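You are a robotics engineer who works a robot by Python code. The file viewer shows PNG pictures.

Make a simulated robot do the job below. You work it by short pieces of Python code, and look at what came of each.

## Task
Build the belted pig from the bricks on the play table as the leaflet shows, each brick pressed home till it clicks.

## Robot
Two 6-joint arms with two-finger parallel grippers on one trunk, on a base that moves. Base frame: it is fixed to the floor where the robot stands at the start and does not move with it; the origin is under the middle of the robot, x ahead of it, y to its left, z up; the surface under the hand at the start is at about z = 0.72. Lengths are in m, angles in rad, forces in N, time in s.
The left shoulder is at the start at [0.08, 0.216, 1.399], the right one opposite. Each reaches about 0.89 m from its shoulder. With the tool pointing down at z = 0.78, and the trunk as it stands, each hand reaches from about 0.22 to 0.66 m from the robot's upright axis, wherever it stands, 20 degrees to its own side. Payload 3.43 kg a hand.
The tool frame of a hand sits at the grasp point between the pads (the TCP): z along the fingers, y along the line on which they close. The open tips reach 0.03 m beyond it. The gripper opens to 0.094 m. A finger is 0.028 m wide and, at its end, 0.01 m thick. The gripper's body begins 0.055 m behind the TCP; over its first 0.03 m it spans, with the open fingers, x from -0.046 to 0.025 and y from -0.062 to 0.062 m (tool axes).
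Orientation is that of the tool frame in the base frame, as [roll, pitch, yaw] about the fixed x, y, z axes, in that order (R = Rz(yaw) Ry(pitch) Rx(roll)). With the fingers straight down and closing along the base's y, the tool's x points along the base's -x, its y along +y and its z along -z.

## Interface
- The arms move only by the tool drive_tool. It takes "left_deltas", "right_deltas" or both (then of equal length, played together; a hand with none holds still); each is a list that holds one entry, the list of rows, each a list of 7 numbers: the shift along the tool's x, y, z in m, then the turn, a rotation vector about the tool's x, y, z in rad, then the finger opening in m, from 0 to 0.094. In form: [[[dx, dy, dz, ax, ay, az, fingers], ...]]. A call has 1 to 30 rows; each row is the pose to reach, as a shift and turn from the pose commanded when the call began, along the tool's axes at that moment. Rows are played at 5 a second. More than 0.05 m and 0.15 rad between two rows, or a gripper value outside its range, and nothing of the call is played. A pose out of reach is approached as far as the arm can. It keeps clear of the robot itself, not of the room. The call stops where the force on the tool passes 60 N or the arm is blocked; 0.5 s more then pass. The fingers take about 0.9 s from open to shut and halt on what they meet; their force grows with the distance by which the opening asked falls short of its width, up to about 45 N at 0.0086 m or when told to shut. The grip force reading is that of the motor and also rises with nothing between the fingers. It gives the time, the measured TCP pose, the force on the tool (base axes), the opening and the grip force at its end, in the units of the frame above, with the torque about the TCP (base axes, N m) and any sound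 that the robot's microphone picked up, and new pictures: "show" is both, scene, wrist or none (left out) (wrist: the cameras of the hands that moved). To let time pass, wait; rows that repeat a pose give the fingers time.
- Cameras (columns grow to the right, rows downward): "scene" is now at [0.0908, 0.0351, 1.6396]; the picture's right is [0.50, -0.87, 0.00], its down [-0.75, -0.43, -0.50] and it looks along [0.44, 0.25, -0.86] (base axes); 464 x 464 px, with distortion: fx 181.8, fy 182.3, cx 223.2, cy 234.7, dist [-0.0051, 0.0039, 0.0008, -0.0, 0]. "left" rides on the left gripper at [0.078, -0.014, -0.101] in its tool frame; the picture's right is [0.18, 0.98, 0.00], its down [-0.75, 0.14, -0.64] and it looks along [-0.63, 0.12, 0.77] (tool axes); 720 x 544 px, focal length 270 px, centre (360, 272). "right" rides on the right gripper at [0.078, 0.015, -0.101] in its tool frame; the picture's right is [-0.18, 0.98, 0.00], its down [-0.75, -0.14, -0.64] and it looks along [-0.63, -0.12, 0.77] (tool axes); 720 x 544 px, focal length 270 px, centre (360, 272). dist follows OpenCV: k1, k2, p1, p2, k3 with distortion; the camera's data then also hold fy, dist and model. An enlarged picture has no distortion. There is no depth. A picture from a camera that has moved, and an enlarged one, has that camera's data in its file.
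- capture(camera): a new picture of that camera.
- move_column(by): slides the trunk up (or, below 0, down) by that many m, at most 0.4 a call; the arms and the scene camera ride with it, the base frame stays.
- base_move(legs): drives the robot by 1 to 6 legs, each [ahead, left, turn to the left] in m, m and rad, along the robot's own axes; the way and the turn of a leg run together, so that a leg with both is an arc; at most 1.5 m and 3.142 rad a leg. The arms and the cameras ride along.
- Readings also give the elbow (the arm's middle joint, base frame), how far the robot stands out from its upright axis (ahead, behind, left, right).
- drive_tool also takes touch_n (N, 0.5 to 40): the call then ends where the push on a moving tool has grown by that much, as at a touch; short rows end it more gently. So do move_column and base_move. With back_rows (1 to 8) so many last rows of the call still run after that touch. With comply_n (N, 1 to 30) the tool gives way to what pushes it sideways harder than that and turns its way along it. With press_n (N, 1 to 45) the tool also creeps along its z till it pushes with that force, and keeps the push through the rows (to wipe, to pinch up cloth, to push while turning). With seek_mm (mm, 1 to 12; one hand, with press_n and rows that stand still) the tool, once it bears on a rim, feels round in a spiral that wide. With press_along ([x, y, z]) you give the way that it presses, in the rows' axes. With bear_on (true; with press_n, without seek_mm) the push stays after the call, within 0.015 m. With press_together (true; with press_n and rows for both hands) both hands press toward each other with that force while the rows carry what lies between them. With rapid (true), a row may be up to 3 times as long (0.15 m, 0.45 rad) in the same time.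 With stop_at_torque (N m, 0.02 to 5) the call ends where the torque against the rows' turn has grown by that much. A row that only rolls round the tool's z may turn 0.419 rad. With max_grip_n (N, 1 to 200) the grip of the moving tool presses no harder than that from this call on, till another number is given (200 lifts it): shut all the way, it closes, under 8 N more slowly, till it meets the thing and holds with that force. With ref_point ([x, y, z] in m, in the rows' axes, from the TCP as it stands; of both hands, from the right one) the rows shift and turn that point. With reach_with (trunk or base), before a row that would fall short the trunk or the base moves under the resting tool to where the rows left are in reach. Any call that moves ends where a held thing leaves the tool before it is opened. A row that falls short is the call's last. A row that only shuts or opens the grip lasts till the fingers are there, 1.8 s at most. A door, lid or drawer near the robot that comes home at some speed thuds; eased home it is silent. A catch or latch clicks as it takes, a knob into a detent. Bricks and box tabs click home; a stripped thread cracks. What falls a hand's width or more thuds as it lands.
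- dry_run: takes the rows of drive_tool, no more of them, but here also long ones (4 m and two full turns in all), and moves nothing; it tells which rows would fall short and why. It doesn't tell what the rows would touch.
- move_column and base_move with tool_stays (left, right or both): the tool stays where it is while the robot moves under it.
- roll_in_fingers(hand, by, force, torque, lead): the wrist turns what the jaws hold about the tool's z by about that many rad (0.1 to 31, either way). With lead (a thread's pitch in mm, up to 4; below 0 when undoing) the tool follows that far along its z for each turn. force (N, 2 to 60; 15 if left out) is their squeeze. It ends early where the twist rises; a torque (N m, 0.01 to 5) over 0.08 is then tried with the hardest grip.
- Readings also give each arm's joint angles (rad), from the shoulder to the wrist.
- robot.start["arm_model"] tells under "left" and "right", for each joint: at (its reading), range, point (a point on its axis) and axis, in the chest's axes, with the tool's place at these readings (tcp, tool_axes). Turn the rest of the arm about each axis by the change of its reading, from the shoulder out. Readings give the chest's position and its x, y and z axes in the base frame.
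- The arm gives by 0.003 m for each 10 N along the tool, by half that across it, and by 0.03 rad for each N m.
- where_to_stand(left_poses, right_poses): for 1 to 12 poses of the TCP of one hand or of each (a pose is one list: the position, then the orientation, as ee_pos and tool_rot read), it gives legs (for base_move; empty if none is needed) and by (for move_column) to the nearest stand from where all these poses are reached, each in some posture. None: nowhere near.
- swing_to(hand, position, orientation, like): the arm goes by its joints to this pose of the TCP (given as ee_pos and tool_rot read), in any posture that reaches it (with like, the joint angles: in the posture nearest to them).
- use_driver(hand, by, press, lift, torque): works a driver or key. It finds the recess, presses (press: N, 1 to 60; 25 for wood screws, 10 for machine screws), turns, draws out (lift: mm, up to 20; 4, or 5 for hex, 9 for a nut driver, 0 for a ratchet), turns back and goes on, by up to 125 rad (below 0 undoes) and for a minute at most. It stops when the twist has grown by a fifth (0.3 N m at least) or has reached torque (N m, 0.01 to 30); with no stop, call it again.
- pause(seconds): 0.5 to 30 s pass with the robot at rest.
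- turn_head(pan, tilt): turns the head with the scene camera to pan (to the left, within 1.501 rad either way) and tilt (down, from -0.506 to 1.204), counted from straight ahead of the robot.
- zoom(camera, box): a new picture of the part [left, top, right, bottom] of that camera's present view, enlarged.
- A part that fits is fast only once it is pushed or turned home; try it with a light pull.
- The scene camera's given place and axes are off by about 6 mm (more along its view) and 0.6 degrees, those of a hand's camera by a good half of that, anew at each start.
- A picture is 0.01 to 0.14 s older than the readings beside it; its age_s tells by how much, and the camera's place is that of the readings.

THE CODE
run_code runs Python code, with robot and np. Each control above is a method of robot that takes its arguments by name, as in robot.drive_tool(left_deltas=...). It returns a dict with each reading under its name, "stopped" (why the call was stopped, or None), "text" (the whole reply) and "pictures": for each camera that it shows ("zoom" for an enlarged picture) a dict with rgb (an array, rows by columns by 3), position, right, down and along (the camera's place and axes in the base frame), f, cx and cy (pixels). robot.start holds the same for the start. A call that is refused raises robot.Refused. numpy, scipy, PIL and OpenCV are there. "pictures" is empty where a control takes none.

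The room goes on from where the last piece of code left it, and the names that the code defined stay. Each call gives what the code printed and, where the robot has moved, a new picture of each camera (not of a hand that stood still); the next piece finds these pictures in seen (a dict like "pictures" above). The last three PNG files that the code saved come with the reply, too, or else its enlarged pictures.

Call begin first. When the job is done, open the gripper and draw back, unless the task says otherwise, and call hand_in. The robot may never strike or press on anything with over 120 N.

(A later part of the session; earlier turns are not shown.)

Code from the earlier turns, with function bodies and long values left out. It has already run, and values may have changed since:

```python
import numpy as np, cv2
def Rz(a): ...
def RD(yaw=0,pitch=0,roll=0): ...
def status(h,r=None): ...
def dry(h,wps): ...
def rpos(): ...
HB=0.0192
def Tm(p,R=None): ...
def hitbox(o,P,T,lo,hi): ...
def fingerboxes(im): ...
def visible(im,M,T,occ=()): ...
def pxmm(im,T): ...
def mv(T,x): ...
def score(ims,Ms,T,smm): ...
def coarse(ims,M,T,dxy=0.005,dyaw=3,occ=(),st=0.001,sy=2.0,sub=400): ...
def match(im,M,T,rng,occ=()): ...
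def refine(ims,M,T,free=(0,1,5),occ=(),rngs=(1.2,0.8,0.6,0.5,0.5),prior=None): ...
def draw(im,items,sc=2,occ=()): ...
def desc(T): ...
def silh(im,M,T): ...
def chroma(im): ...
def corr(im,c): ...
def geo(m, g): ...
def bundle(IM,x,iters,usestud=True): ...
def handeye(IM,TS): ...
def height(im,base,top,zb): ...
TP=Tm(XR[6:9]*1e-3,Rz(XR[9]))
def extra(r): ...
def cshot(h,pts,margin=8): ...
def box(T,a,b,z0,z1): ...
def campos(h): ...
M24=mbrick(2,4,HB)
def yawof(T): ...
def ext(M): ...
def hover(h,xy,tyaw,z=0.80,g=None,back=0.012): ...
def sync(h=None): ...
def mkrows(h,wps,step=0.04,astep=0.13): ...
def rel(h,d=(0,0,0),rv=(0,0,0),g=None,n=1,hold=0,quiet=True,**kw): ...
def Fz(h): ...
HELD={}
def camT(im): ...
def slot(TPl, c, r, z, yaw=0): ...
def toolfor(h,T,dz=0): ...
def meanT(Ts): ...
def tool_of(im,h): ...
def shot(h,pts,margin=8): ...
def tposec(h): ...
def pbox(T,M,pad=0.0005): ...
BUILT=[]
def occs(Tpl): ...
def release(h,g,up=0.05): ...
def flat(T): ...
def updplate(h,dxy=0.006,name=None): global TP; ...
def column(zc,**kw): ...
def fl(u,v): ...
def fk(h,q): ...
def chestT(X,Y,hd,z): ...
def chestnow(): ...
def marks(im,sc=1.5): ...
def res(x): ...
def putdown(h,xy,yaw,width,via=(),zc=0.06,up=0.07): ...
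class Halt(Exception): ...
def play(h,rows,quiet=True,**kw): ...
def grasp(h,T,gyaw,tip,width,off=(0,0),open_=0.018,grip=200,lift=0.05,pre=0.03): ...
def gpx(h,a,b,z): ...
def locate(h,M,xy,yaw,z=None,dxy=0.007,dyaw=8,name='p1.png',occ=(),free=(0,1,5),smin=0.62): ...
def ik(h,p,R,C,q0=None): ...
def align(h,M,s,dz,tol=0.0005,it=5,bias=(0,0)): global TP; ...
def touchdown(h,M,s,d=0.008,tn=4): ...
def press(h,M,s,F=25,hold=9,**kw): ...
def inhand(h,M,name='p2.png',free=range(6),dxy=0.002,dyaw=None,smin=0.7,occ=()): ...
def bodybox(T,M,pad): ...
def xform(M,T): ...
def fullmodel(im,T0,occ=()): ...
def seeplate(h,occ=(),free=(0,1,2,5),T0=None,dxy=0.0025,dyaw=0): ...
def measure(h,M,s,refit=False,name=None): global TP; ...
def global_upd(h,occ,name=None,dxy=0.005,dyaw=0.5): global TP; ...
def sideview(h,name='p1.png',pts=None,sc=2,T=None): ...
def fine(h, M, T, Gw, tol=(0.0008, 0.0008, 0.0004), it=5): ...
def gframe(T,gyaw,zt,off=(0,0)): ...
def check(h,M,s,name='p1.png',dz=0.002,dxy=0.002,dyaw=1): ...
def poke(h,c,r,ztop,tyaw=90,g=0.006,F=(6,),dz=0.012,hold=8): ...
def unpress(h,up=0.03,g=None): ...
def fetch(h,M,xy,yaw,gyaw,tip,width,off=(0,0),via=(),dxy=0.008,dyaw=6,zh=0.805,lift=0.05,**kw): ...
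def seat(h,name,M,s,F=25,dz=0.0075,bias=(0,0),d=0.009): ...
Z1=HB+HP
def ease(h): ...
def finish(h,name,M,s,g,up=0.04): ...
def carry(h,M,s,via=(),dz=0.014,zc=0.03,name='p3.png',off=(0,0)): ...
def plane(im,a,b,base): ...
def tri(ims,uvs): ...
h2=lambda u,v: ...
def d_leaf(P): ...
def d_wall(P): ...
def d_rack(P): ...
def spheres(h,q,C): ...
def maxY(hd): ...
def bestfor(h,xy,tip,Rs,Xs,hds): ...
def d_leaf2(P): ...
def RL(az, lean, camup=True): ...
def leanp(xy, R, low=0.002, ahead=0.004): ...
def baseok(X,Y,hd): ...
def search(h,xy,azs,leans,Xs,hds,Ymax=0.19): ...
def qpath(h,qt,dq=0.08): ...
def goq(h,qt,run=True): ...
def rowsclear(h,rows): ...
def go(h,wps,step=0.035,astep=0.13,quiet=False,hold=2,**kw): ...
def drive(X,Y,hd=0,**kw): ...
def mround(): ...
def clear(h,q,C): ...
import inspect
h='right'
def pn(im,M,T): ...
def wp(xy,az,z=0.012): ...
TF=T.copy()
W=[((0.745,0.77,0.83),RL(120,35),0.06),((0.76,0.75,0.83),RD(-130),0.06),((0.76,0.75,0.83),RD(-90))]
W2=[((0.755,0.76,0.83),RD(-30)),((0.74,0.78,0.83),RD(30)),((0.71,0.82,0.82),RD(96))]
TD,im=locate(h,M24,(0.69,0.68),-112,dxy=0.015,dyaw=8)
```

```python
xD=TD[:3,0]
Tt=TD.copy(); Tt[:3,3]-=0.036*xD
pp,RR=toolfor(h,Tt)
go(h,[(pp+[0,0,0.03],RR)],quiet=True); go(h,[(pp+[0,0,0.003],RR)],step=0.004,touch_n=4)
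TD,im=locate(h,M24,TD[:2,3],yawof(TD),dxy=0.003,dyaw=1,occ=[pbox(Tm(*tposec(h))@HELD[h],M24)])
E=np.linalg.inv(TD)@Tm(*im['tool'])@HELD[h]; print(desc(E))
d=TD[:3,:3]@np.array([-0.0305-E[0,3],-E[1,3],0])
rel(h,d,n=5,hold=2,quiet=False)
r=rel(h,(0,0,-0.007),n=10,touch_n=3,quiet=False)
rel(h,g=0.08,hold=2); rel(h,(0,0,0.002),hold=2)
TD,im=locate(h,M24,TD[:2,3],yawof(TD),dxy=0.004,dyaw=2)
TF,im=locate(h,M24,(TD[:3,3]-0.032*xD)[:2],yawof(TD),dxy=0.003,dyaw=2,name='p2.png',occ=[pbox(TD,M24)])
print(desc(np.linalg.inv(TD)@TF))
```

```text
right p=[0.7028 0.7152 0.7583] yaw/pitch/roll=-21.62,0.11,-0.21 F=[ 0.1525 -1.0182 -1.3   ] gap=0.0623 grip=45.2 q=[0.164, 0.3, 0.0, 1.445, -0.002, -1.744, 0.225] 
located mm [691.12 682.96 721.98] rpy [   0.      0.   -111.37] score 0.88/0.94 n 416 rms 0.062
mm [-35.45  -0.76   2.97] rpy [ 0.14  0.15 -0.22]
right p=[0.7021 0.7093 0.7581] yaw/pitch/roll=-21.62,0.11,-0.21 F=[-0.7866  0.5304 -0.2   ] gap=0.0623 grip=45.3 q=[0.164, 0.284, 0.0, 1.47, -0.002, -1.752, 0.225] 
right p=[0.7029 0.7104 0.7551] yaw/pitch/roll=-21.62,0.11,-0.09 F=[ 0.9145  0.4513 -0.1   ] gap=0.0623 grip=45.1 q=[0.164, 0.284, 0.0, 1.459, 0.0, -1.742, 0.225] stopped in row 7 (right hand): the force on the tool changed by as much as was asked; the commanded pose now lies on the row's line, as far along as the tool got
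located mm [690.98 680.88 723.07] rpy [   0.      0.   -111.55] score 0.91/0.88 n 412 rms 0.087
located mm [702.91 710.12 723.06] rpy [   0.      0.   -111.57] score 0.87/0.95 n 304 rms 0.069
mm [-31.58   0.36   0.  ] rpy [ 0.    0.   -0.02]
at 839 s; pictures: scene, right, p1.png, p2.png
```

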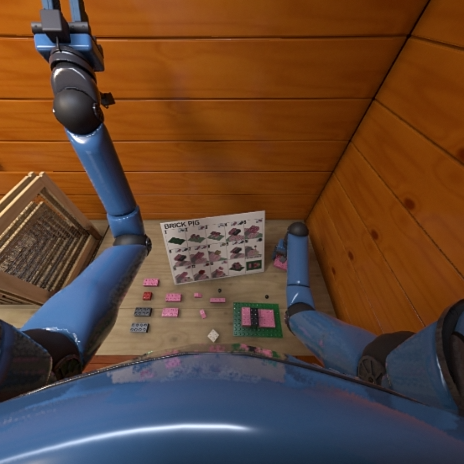

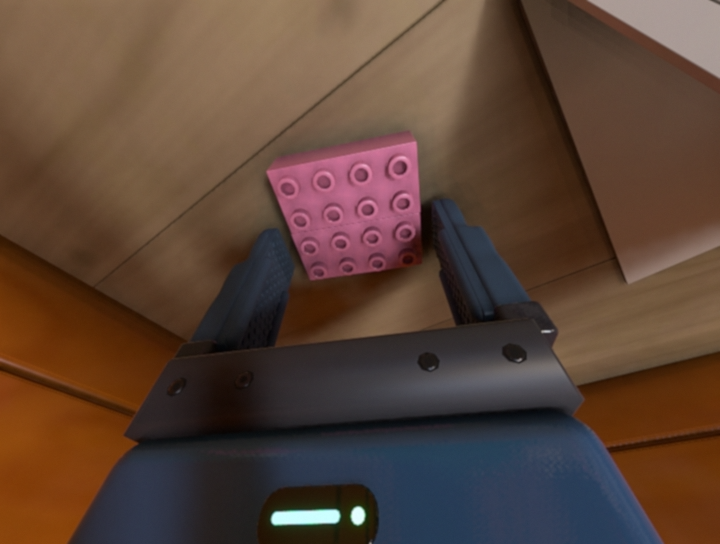

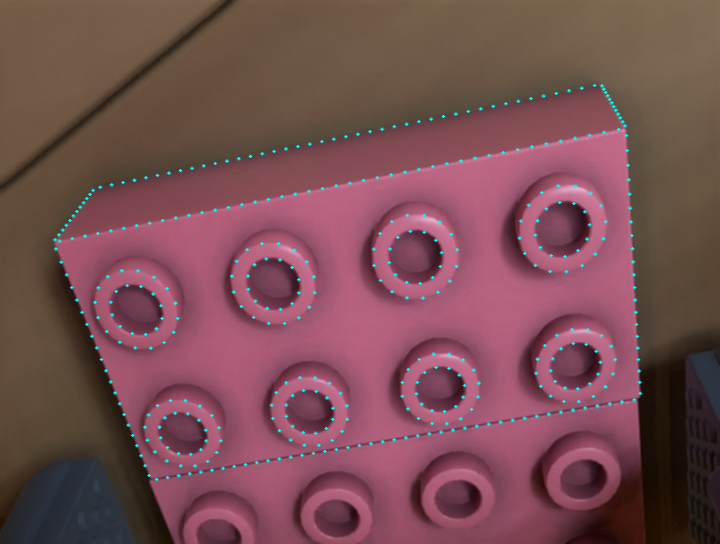

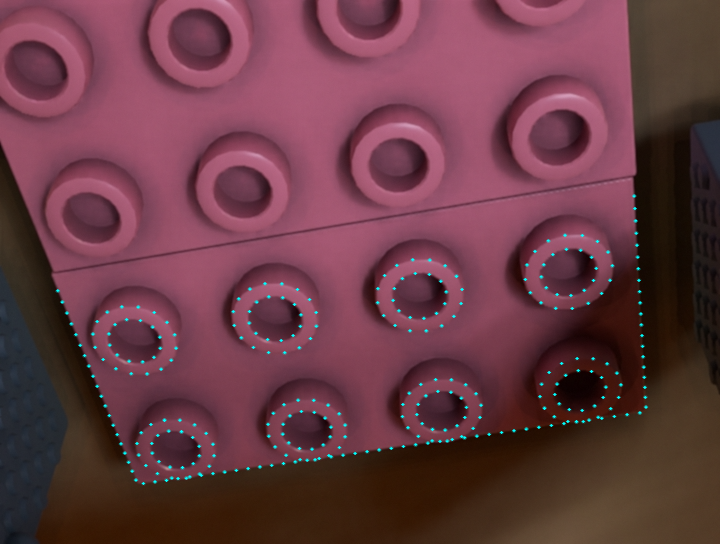

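```python
pc=0.5*(TD[:3,3]+TF[:3,3]); pt=tposec(h)[0]; d=pc-pt; d[2]=0; print(d)
rel(h,d,n=4,hold=2,g=0.074)
rel(h,g=0.0,hold=5,max_grip_n=20,quiet=False)
rel(h,g=0.078,hold=3)
TD,im=locate(h,M24,TD[:2,3],yawof(TD),dxy=0.003,dyaw=1)
TF,im=locate(h,M24,(TD[:3,3]-0.032*xD)[:2],yawof(TD),dxy=0.002,dyaw=1,name='p2.png',occ=[pbox(TD,M24)])
print(desc(np.linalg.inv(TD)@TF))
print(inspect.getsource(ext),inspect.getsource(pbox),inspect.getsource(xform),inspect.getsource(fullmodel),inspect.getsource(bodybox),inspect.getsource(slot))
print(BUILT[-1][0],BUILT[-1][2],M24.shape,ext(M24))
```

```text
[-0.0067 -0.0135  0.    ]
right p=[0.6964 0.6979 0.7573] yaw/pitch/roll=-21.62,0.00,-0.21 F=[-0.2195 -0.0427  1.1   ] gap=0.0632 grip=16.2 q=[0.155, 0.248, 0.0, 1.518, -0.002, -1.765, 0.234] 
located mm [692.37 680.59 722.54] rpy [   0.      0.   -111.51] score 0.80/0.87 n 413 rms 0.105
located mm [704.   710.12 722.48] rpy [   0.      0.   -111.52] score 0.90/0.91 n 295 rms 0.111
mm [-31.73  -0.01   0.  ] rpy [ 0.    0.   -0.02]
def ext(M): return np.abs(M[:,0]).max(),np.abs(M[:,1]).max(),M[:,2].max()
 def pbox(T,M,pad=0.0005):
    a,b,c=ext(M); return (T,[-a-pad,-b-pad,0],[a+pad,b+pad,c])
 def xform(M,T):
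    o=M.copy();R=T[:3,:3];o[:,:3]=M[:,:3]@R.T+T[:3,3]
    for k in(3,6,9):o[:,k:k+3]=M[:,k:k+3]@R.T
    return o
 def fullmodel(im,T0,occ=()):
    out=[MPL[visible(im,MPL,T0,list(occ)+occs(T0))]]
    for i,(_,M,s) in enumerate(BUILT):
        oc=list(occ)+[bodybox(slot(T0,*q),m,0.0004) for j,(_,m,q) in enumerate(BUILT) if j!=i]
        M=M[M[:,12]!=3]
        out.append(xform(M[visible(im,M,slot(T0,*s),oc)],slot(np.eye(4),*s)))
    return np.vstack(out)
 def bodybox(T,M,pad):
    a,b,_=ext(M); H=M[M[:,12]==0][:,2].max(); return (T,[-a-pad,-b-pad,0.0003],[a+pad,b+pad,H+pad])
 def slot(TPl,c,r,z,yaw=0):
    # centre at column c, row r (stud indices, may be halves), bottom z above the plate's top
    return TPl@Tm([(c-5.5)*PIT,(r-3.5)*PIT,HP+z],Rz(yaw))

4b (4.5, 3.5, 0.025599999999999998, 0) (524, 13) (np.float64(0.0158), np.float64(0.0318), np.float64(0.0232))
at 844 s; pictures: scene, right, p1.png, p2.png
```

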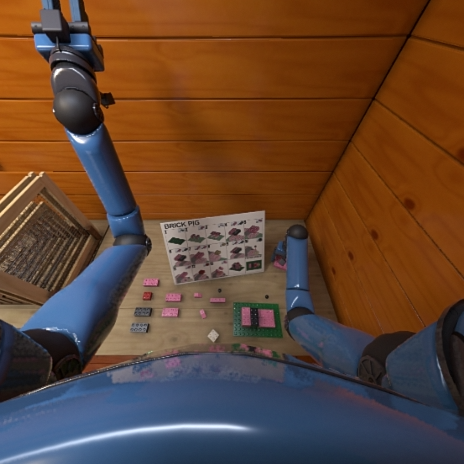

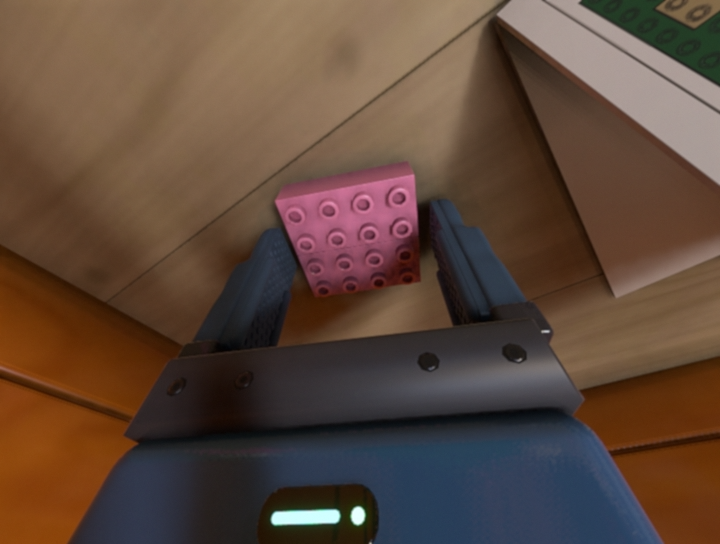

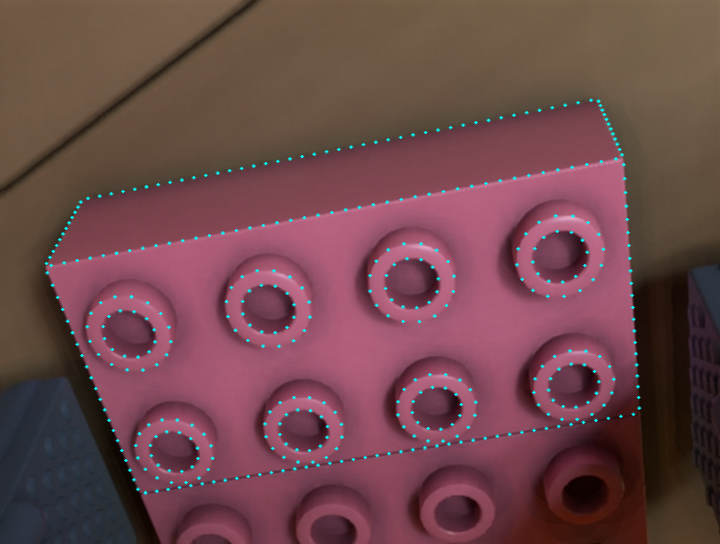

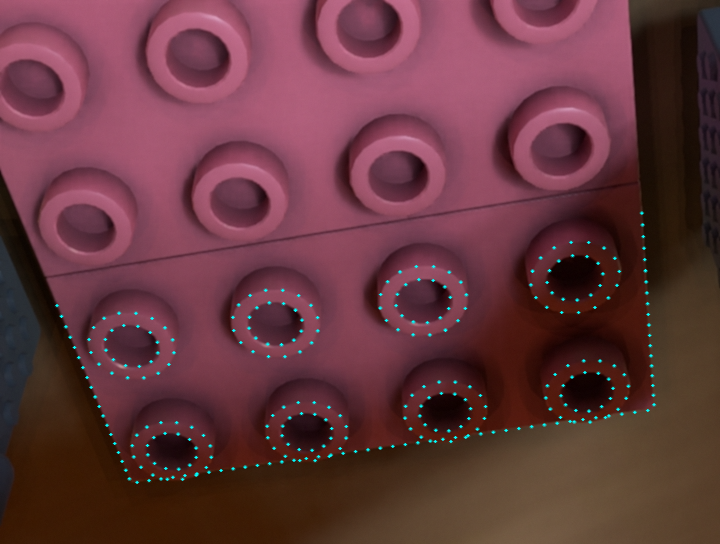

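```python
M44=np.vstack([xform(M24,Tm([0,s_*0.01583,0],Rz(90))) for s_ in(-1,1)]); M44=M44[np.abs(M44[:,1])>0.0008]
pc=0.5*(TD[:3,3]+TF[:3,3])
rel(h,(0,0,0.01),n=2); rel(h,(0,0,0.032),n=2,hold=1)
go(h,[((pc[0]+0.005,pc[1],0.80),RD(20),0.09)],quiet=True)
T=fetch(h,M44,pc[:2],-21.5,90,0.005,0.064,dxy=0.004,dyaw=2,zh=0.80,grip=200,lift=0.01)
Tb=Tm(*tposec(h))@HELD[h]
TA,im=locate(h,M24,(Tb@[0,0.016,0,1])[:2],yawof(Tb)+90,z=Tb[2,3],dxy=0.001,dyaw=0,free=range(6),occ=[pbox(Tb@Tm([0,-0.016,0],Rz(90)),M24)],name=None)
TB_,im=locate(h,M24,(Tb@[0,-0.016,0,1])[:2],yawof(Tb)+90,z=Tb[2,3],dxy=0.001,dyaw=0,free=range(6),occ=[pbox(Tb@Tm([0,0.016,0],Rz(90)),M24)],name=None)
print(desc(np.linalg.inv(TA)@TB_))
```

```text
located mm [698.01 696.97 721.49] rpy [  0.     0.   -21.48] score 0.86/0.91 n 653 rms 0.069
right p=[0.699  0.6973 0.7567] yaw/pitch/roll=68.27,-0.29,0.21 F=[ 0.5609 -0.0731 -1.1   ] gap=0.0616 grip=44.8 q=[0.154, 0.246, 0.0, 1.517, -0.003, -1.766, -1.337] 
right p=[0.6974 0.6961 0.7655] yaw/pitch/roll=68.27,-0.29,0.21 F=[-0.4634  0.2743  0.5   ] gap=0.0616 grip=45.0 q=[0.154, 0.248, 0.0, 1.545, -0.003, -1.796, -1.337] 
in hand mm [697.29 694.81 731.15] rpy [  0.02   0.13 -21.59] | in tool [ 0.2   0.02 34.45] yaw -0.15 score 0.86/0.89 n 592 rms 0.095
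located mm [703.27 709.25 731.49] rpy [-0.02  0.06 68.38] score 0.88/0.89 n 304 rms 0.082
located mm [691.58 680.16 731.25] rpy [ 0.09 -0.24 68.36] score 0.88/0.88 n 292 rms 0.095
mm [-31.35   0.16  -0.27] rpy [ 0.11 -0.31 -0.02]
at 864 s; pictures: scene, right, p1.png, p2.png
```

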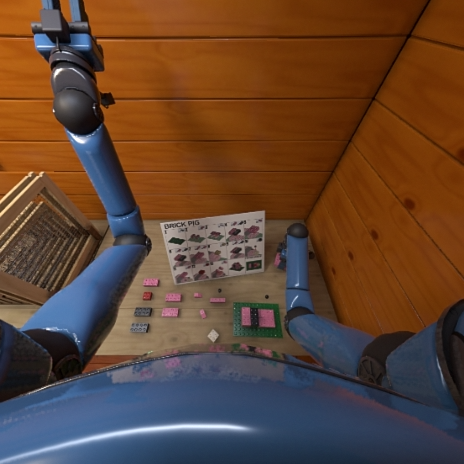

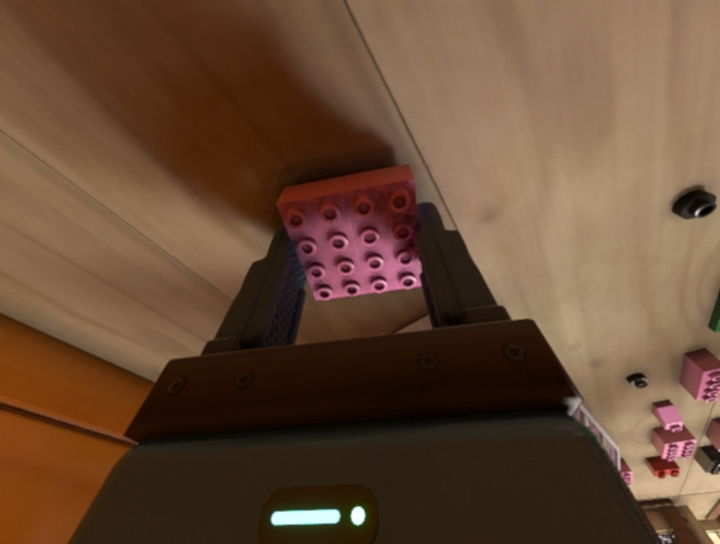

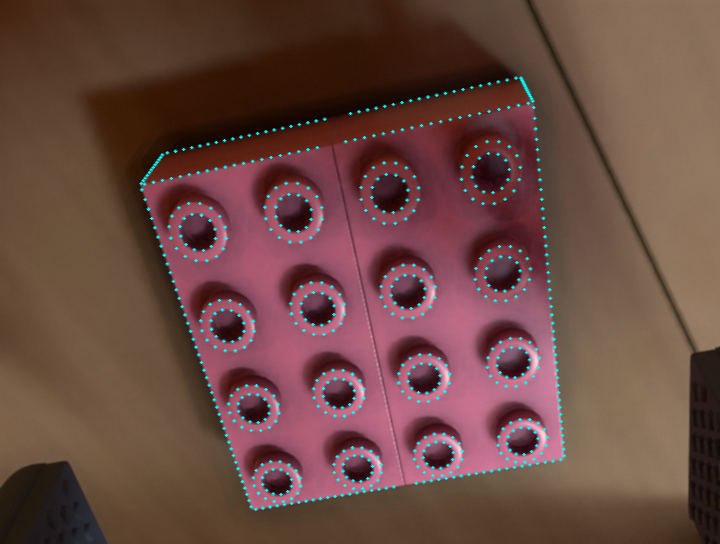

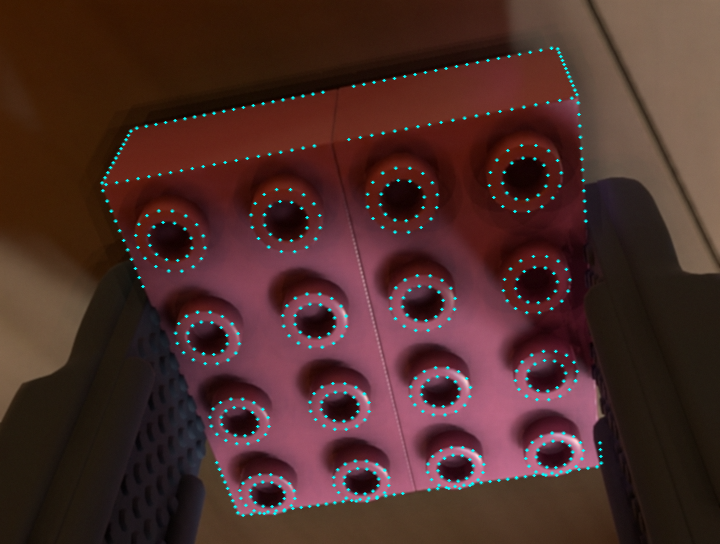

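```python
rel(h,(0,0,0.04),n=4,hold=1)
column(1.365,tool_stays='right')
go(h,[((0.76,0.66,0.83),RD(80)),((0.78,0.60,0.85),RD(89))])
drive(0.20,0.04,0)
print(rpos(),status(h))
```

```text
chest 1.3643 
right p=[0.7776 0.5986 0.8505] yaw/pitch/roll=89.30,0.17,-0.09 F=[ 0.1585  0.122  -0.6   ] gap=0.0616 grip=45.1 q=[0.421, 0.045, 0.0, 1.805, 0.005, -1.85, -1.967] 
left clearance on the way [0.1798 0.1041 0.1408 0.3874]
right clearance on the way [0.142  0.0188 0.6867 0.1819]
Traceback (most recent call last):
  File "code132", line 4, in <module>
    drive(0.20,0.04,0)
    ~~~~~^^^^^^^^^^^^^
  File "code89", line 21, in drive
    if c[:3].min()<0.02: raise Halt('drive clearance')
                         ^^^^^^^^^^^^^^^^^^^^^^^^^^^^^
Halt: drive clearance
at 873 s; pictures: scene, right, left
```

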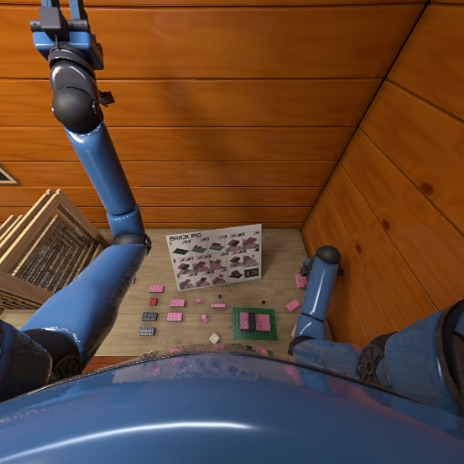

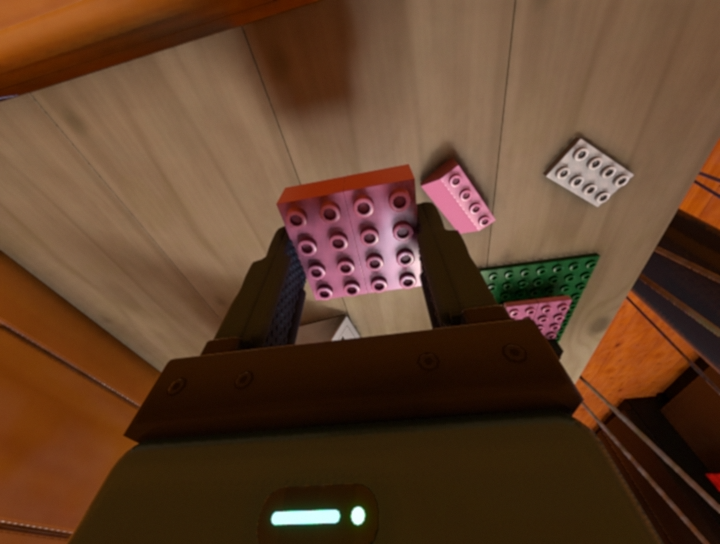

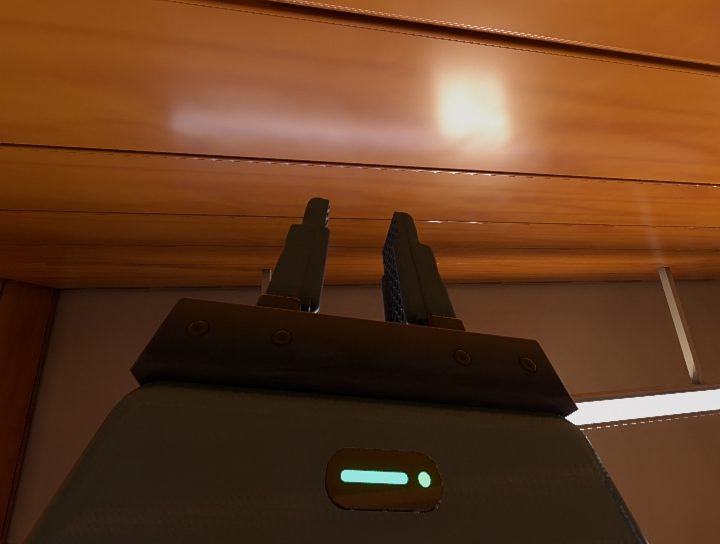

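```python
go(h,[((0.75,0.60,0.85),RD(89))])
drive(0.20,0.04,0)
print(rpos(),status(h))
```

```text
right p=[0.7512 0.5996 0.8499] yaw/pitch/roll=89.30,0.29,-0.09 F=[ 0.2622 -0.1768 -0.4   ] gap=0.0616 grip=45.3 q=[0.346, 0.021, 0.0, 1.834, 0.005, -1.854, -1.892] 
left clearance on the way [0.1799 0.1041 0.1408 0.3874]
right clearance on the way [0.127  0.0473 0.6834 0.1823]
base [0.1971 0.0376 0.1719] 
[0.1971 0.0376 0.1719] right p=[0.5352 0.4591 0.8516] yaw/pitch/roll=88.96,0.17,-0.15 F=[0.5    0.0061 0.1   ] gap=0.0616 grip=44.9 q=[0.346, 0.021, 0.0, 1.834, 0.005, -1.854, -1.892]
at 886 s; pictures: scene, right, left
```

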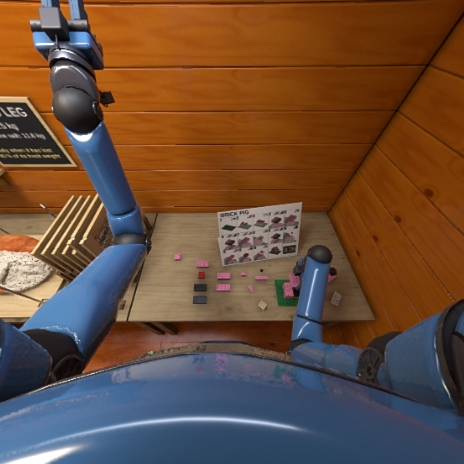

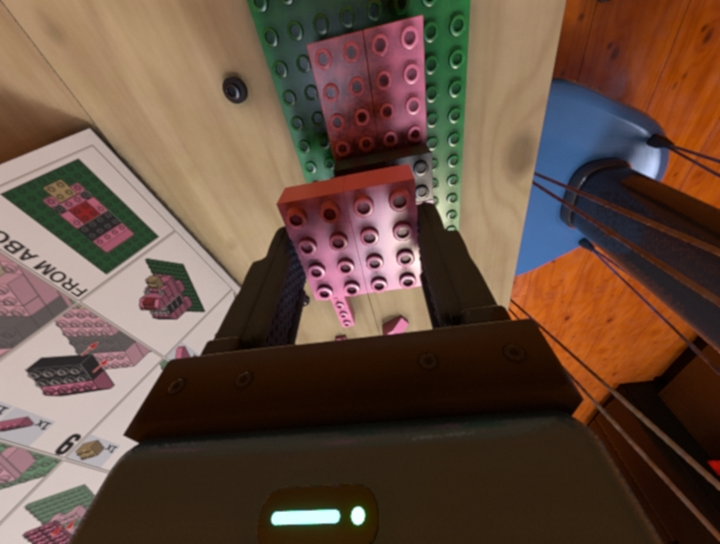

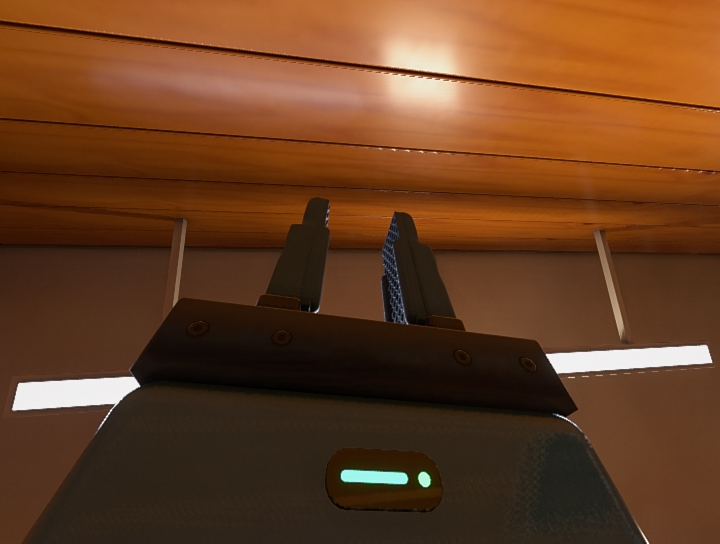

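```python
rel(h,g=0.0,hold=4,max_grip_n=25,quiet=False)
M44=np.vstack([xform(M24,Tm([0,s_*0.01575,0],Rz(90))) for s_ in(-1,1)]); M44=M44[np.abs(M44[:,1])>0.0008]
inhand(h,M44,dxy=0.001,dyaw=0)
s5=(7.5,3.5,Z1,0)
carry(h,M44,s5,off=(0.003,0),dz=0.014)
E=align(h,M44,s5,0.0075,bias=(0.0004,0))
```

```text
right p=[0.5351 0.4592 0.8513] yaw/pitch/roll=88.84,0.17,-0.15 F=[ 0.8354 -1.2498 -0.5   ] gap=0.0621 grip=28.1 q=[0.346, 0.021, 0.0, 1.833, 0.005, -1.852, -1.892] 
in hand mm [535.37 458.65 814.8 ] rpy [ 0.23  0.6  -0.95] | in tool [ 0.28  0.04 34.35] yaw -0.14 score 0.89/0.91 n 577 rms 0.104
plate mm [555.04 439.18 721.63] rpy [ 0.    0.   -0.99] 871 0.152 0.85
right p=[0.5874 0.4378 0.8026] yaw/pitch/roll=89.01,-0.29,0.38 F=[-0.1341 -0.4817 -0.4   ] gap=0.0621 grip=27.9 q=[0.499, 0.019, 0.0, 1.684, -0.009, -1.707, -2.047] 
  off mm [ 1.43 -1.28 14.38] rpy [-0.27  0.1   0.  ] n 772 0.154 plate [556.1 439.7 721. ] -0.92
  off mm [1.43 1.03 7.49] rpy [ 0.25  0.1  -0.  ] n 844 0.164 plate [556.8 439.1 723.4] -0.89
  off mm [1.38 0.27 6.86] rpy [0.19 0.01 0.01] n 845 0.159 plate [555.9 438.9 721.2] -0.96
  off mm [-0.07  0.57  7.38] rpy [0.23 0.2  0.03] n 823 0.159 plate [554.9 439.  721.4] -0.95
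  off mm [-0.    0.26  7.82] rpy [-0.35  0.05 -0.  ] n 831 0.160 plate [556.  439.  722.1] -0.9
at 911 s; pictures: scene, right, p2.png, p3.png
```

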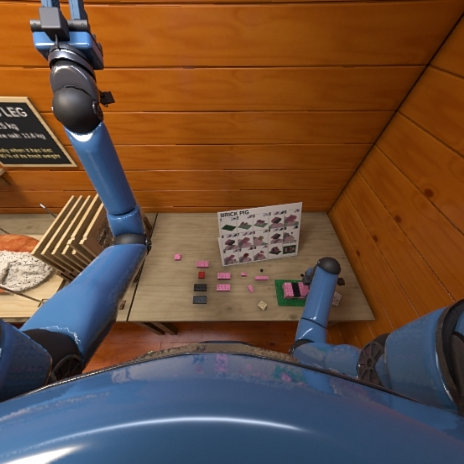

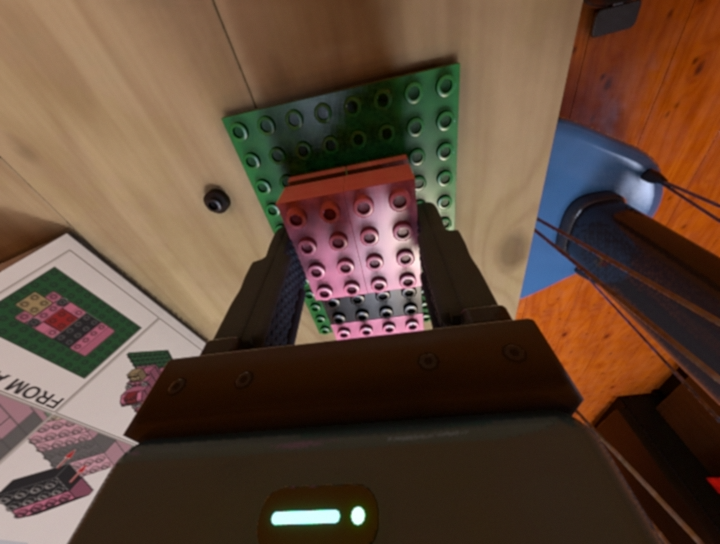

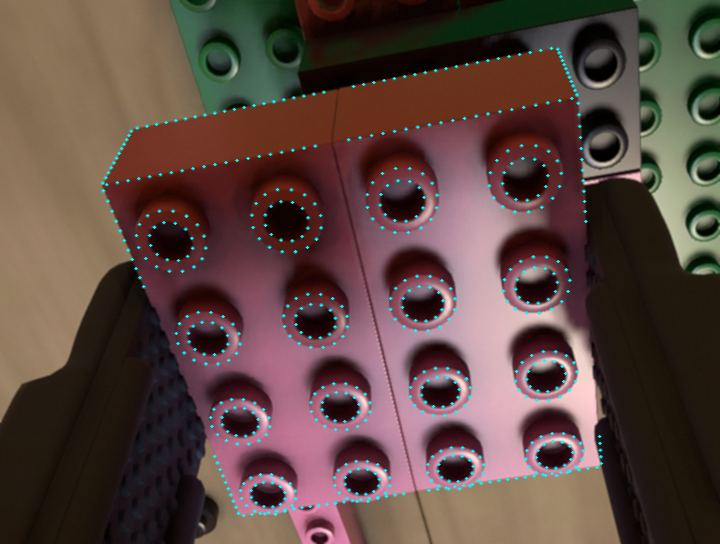

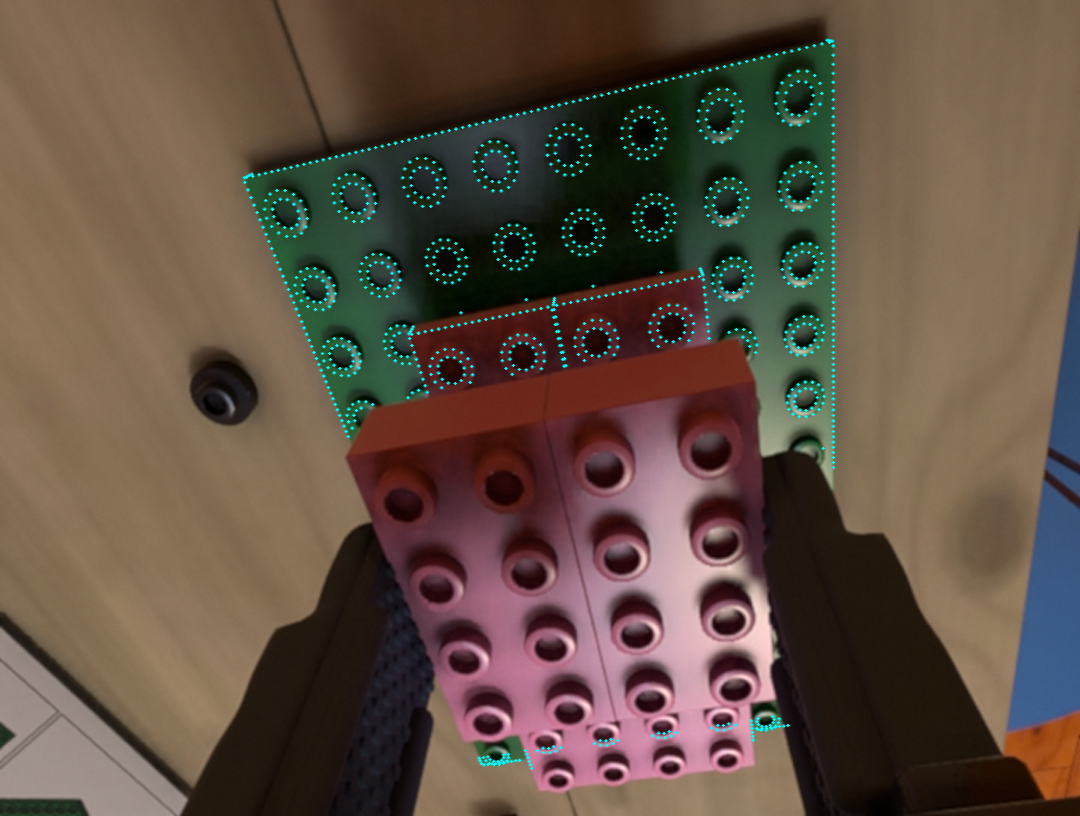

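```python
E=touchdown(h,M44,s5,d=0.009)
sideview(h,'p1.png')
```

```text
right p=[0.5861 0.4409 0.7926] yaw/pitch/roll=88.96,-0.34,0.49 F=[1.0486 0.933  0.5   ] gap=0.0621 grip=28.5 q=[0.492, 0.023, 0.0, 1.646, -0.009, -1.676, -2.04] stopped in row 8 (right hand): the force on the tool changed by as much as was asked; the commanded pose now lies on the row's line, as far along as the tool got
touch mm [0.   0.16 4.11] rpy [-0.38  0.1   0.02]
at 917 s; pictures: scene, right, p1.png
```

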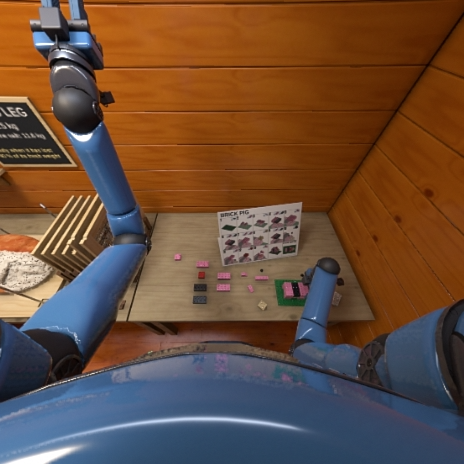

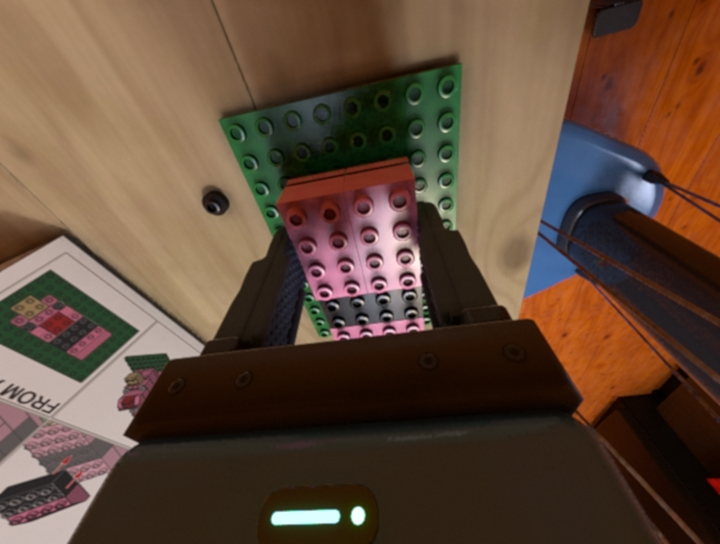

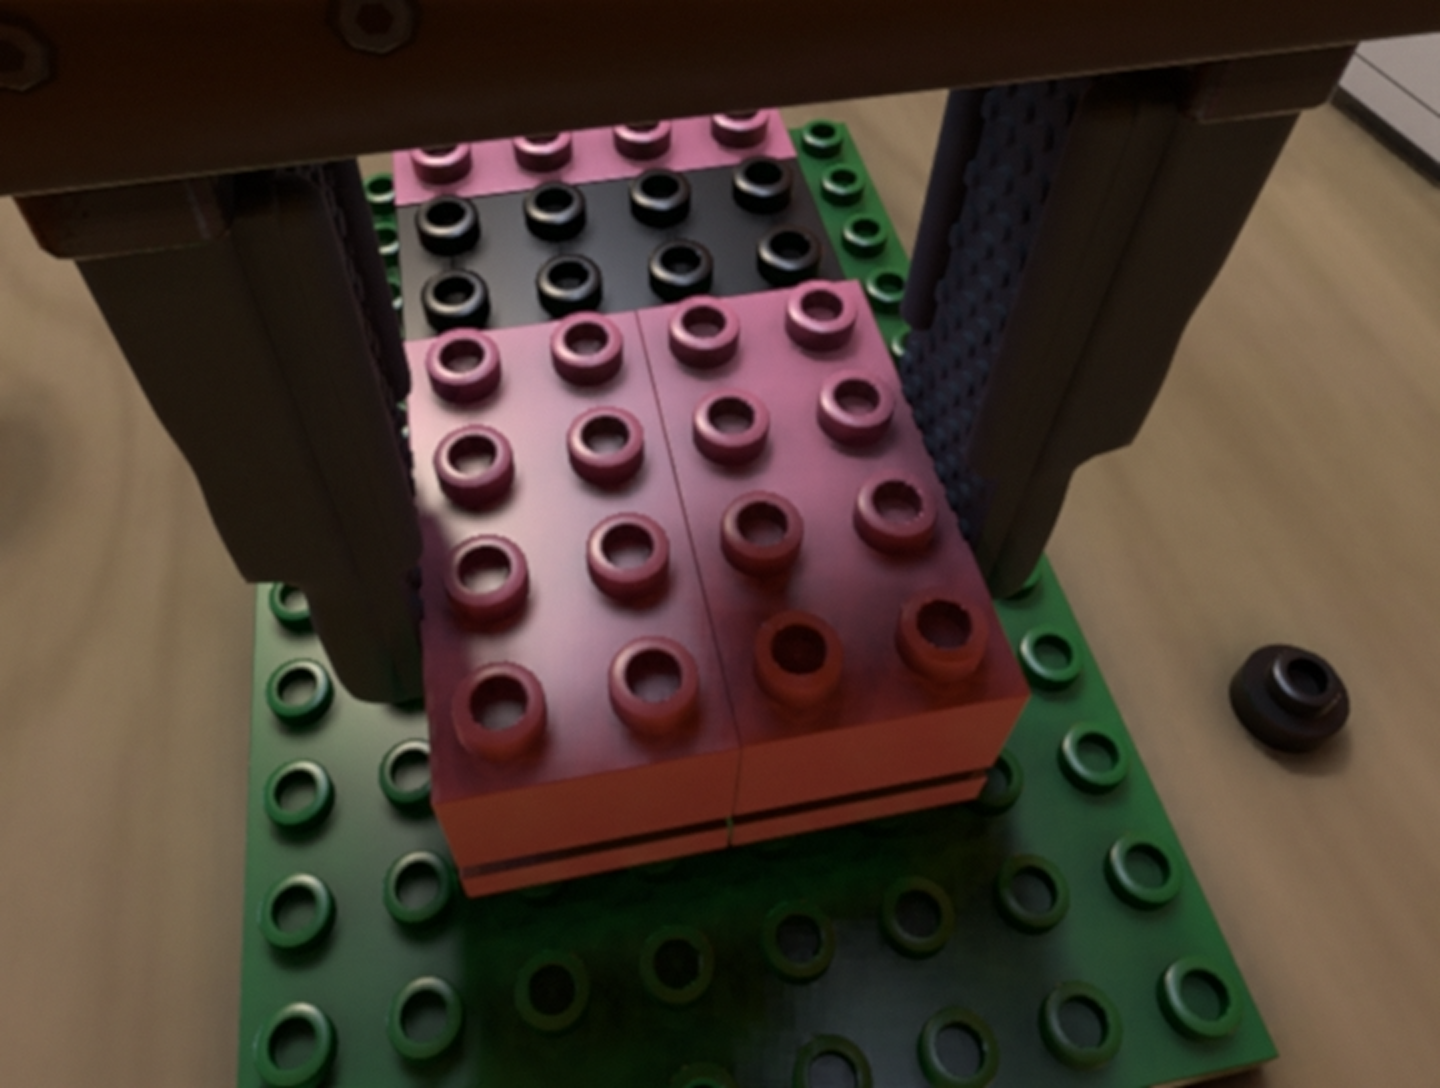

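```python
E,ck=press(h,M44,s5,25,hold=10); print(ck)
sideview(h,'p1.png')
```

```text
right p=[0.5861 0.4403 0.792 ] yaw/pitch/roll=88.96,-0.52,0.26 F=[-0.6156 -1.9877 24.9   ] gap=0.0621 grip=27.9 q=[0.492, 0.024, 0.0, 1.637, -0.009, -1.663, -2.042] 
in hand mm [587.22 440.56 756.74] rpy [-0.06 -0.22 -0.98] | in tool [ 0.47  0.07 34.08] yaw -0.11 score 0.92/0.92 n 588 rms 0.104
pressed mm [0.19 0.11 3.77] rpy [-0.06 -0.22 -0.05]
False
at 926 s; pictures: scene, left, p1.png
```

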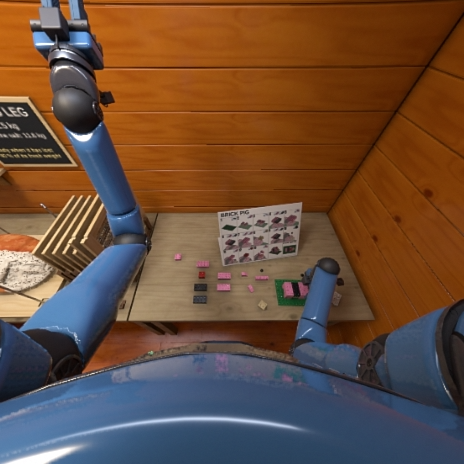

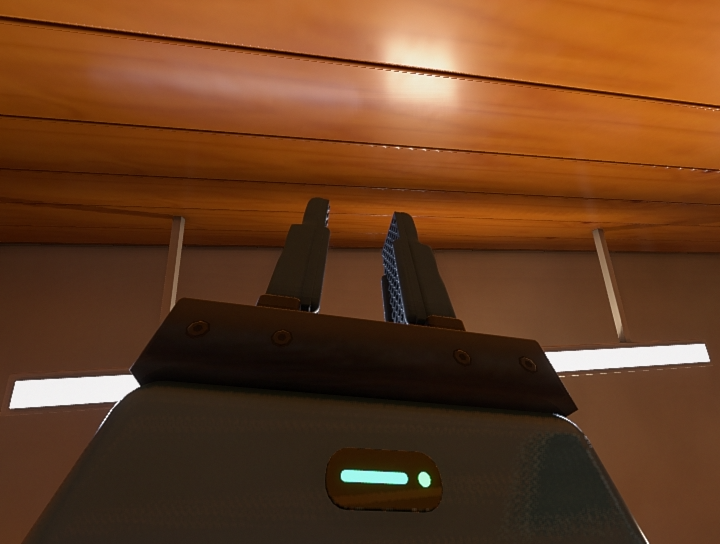

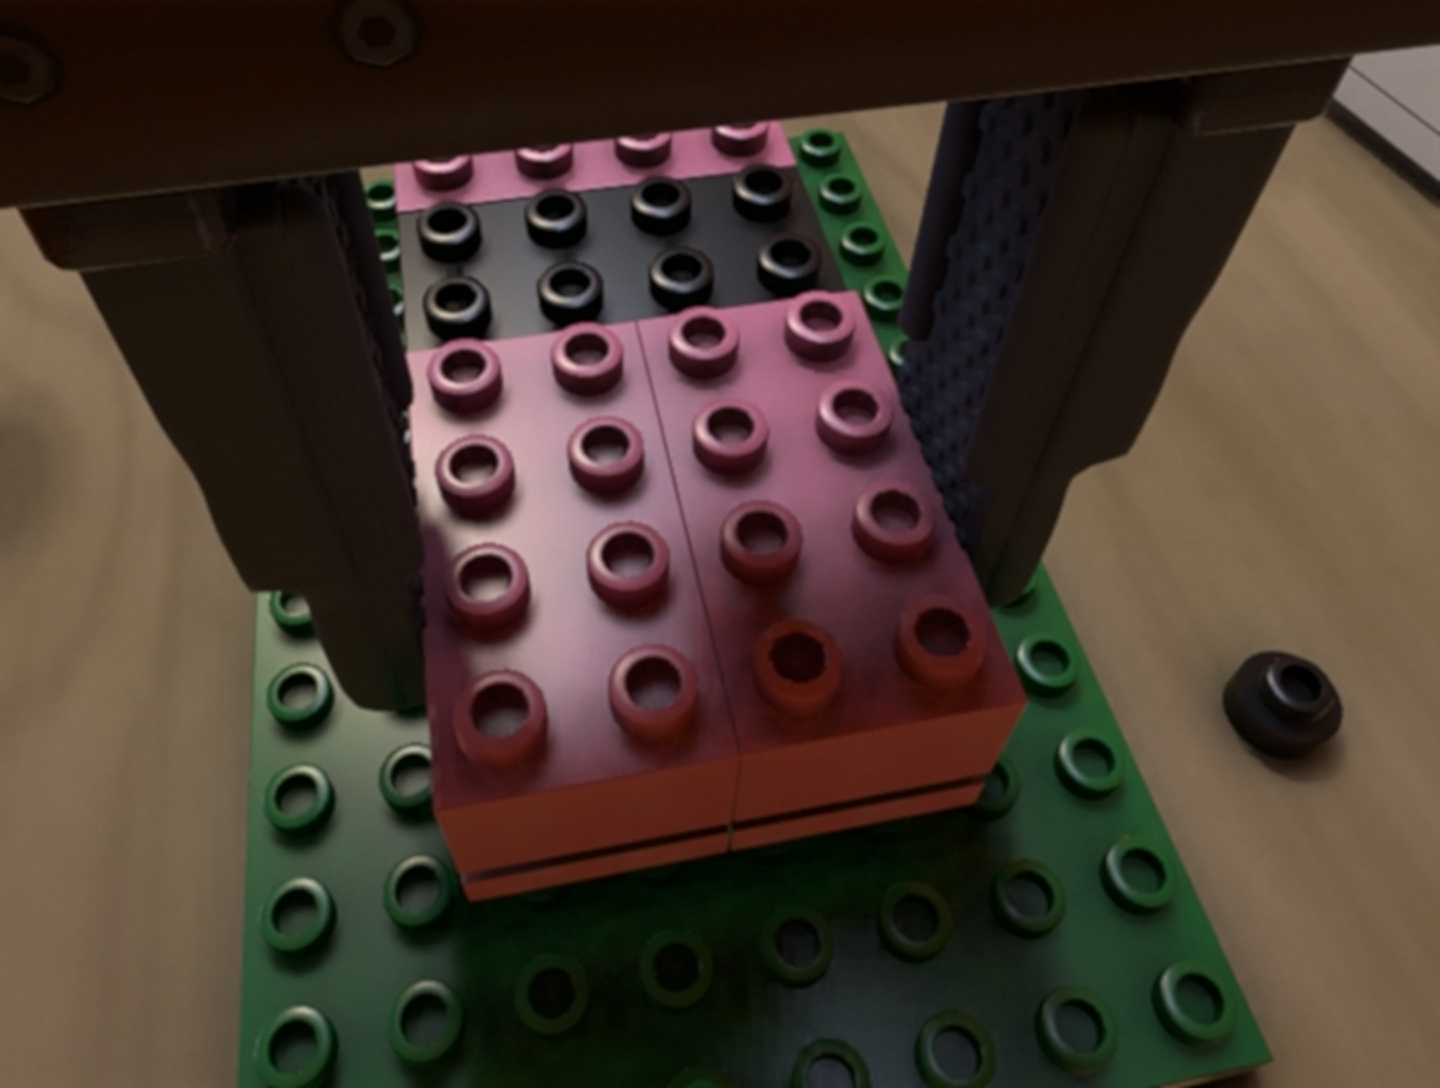

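```python
ease(h); release(h,0.08,up=0.04)
zt=Z1+HB+0.0044
r=poke(h,7.5,4.5,zt,F=(6,))
r=rel(h,hold=10,press_n=25,quiet=False); print('click' in r['text'], (tposec(h)[0][2]-0.03-slot(TP,7.5,4.5,zt)[2,3])*1e3)
sideview(h,'p1.png')
```

```text
right p=[0.5861 0.4402 0.792 ] yaw/pitch/roll=88.96,-0.52,0.26 F=[ 0.5488 -0.7133  2.6   ] gap=0.0621 grip=28.3 q=[0.492, 0.019, 0.0, 1.648, -0.009, -1.669, -2.04] 
right p=[0.5852 0.4405 0.7903] yaw/pitch/roll=88.96,-0.52,0.38 F=[ 0.2501 -0.817   0.    ] gap=0.0799 grip=0.1 q=[0.49, 0.019, 0.0, 1.648, -0.009, -1.667, -2.04] 
right p=[0.5833 0.4382 0.8314] yaw/pitch/roll=88.96,-0.52,0.26 F=[0.2987 0.1037 0.    ] gap=0.0799 grip=0.1 q=[0.49, 0.017, 0.0, 1.775, -0.009, -1.791, -2.04] 
right p=[0.5887 0.4561 0.807 ] yaw/pitch/roll=88.96,0.00,0.21 F=[0. 0. 1.] gap=0.007 grip=0.0 q=[0.482, 0.065, 0.0, 1.651, -0.002, -1.717, -2.028] stopped in row 13 (right hand): the force on the tool changed by as much as was asked; the commanded pose now lies on the row's line, as far along as the tool got
right p=[0.5887 0.4562 0.8069] yaw/pitch/roll=88.96,-0.11,0.21 F=[ 1.1707 -0.8657  7.4   ] gap=0.007 grip=0.1 q=[0.48, 0.066, 0.0, 1.648, -0.002, -1.716, -2.028] 
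   tip over target top: 2.0 mm
right p=[0.5879 0.457  0.805 ] yaw/pitch/roll=88.96,-0.11,0.15 F=[-0.0301 -4.0607 24.3   ] gap=0.007 grip=0.0 q=[0.482, 0.07, 0.0, 1.628, -0.002, -1.702, -2.03] heard: click
True -1.8167425896221667
at 943 s; pictures: scene, right, p1.png
```

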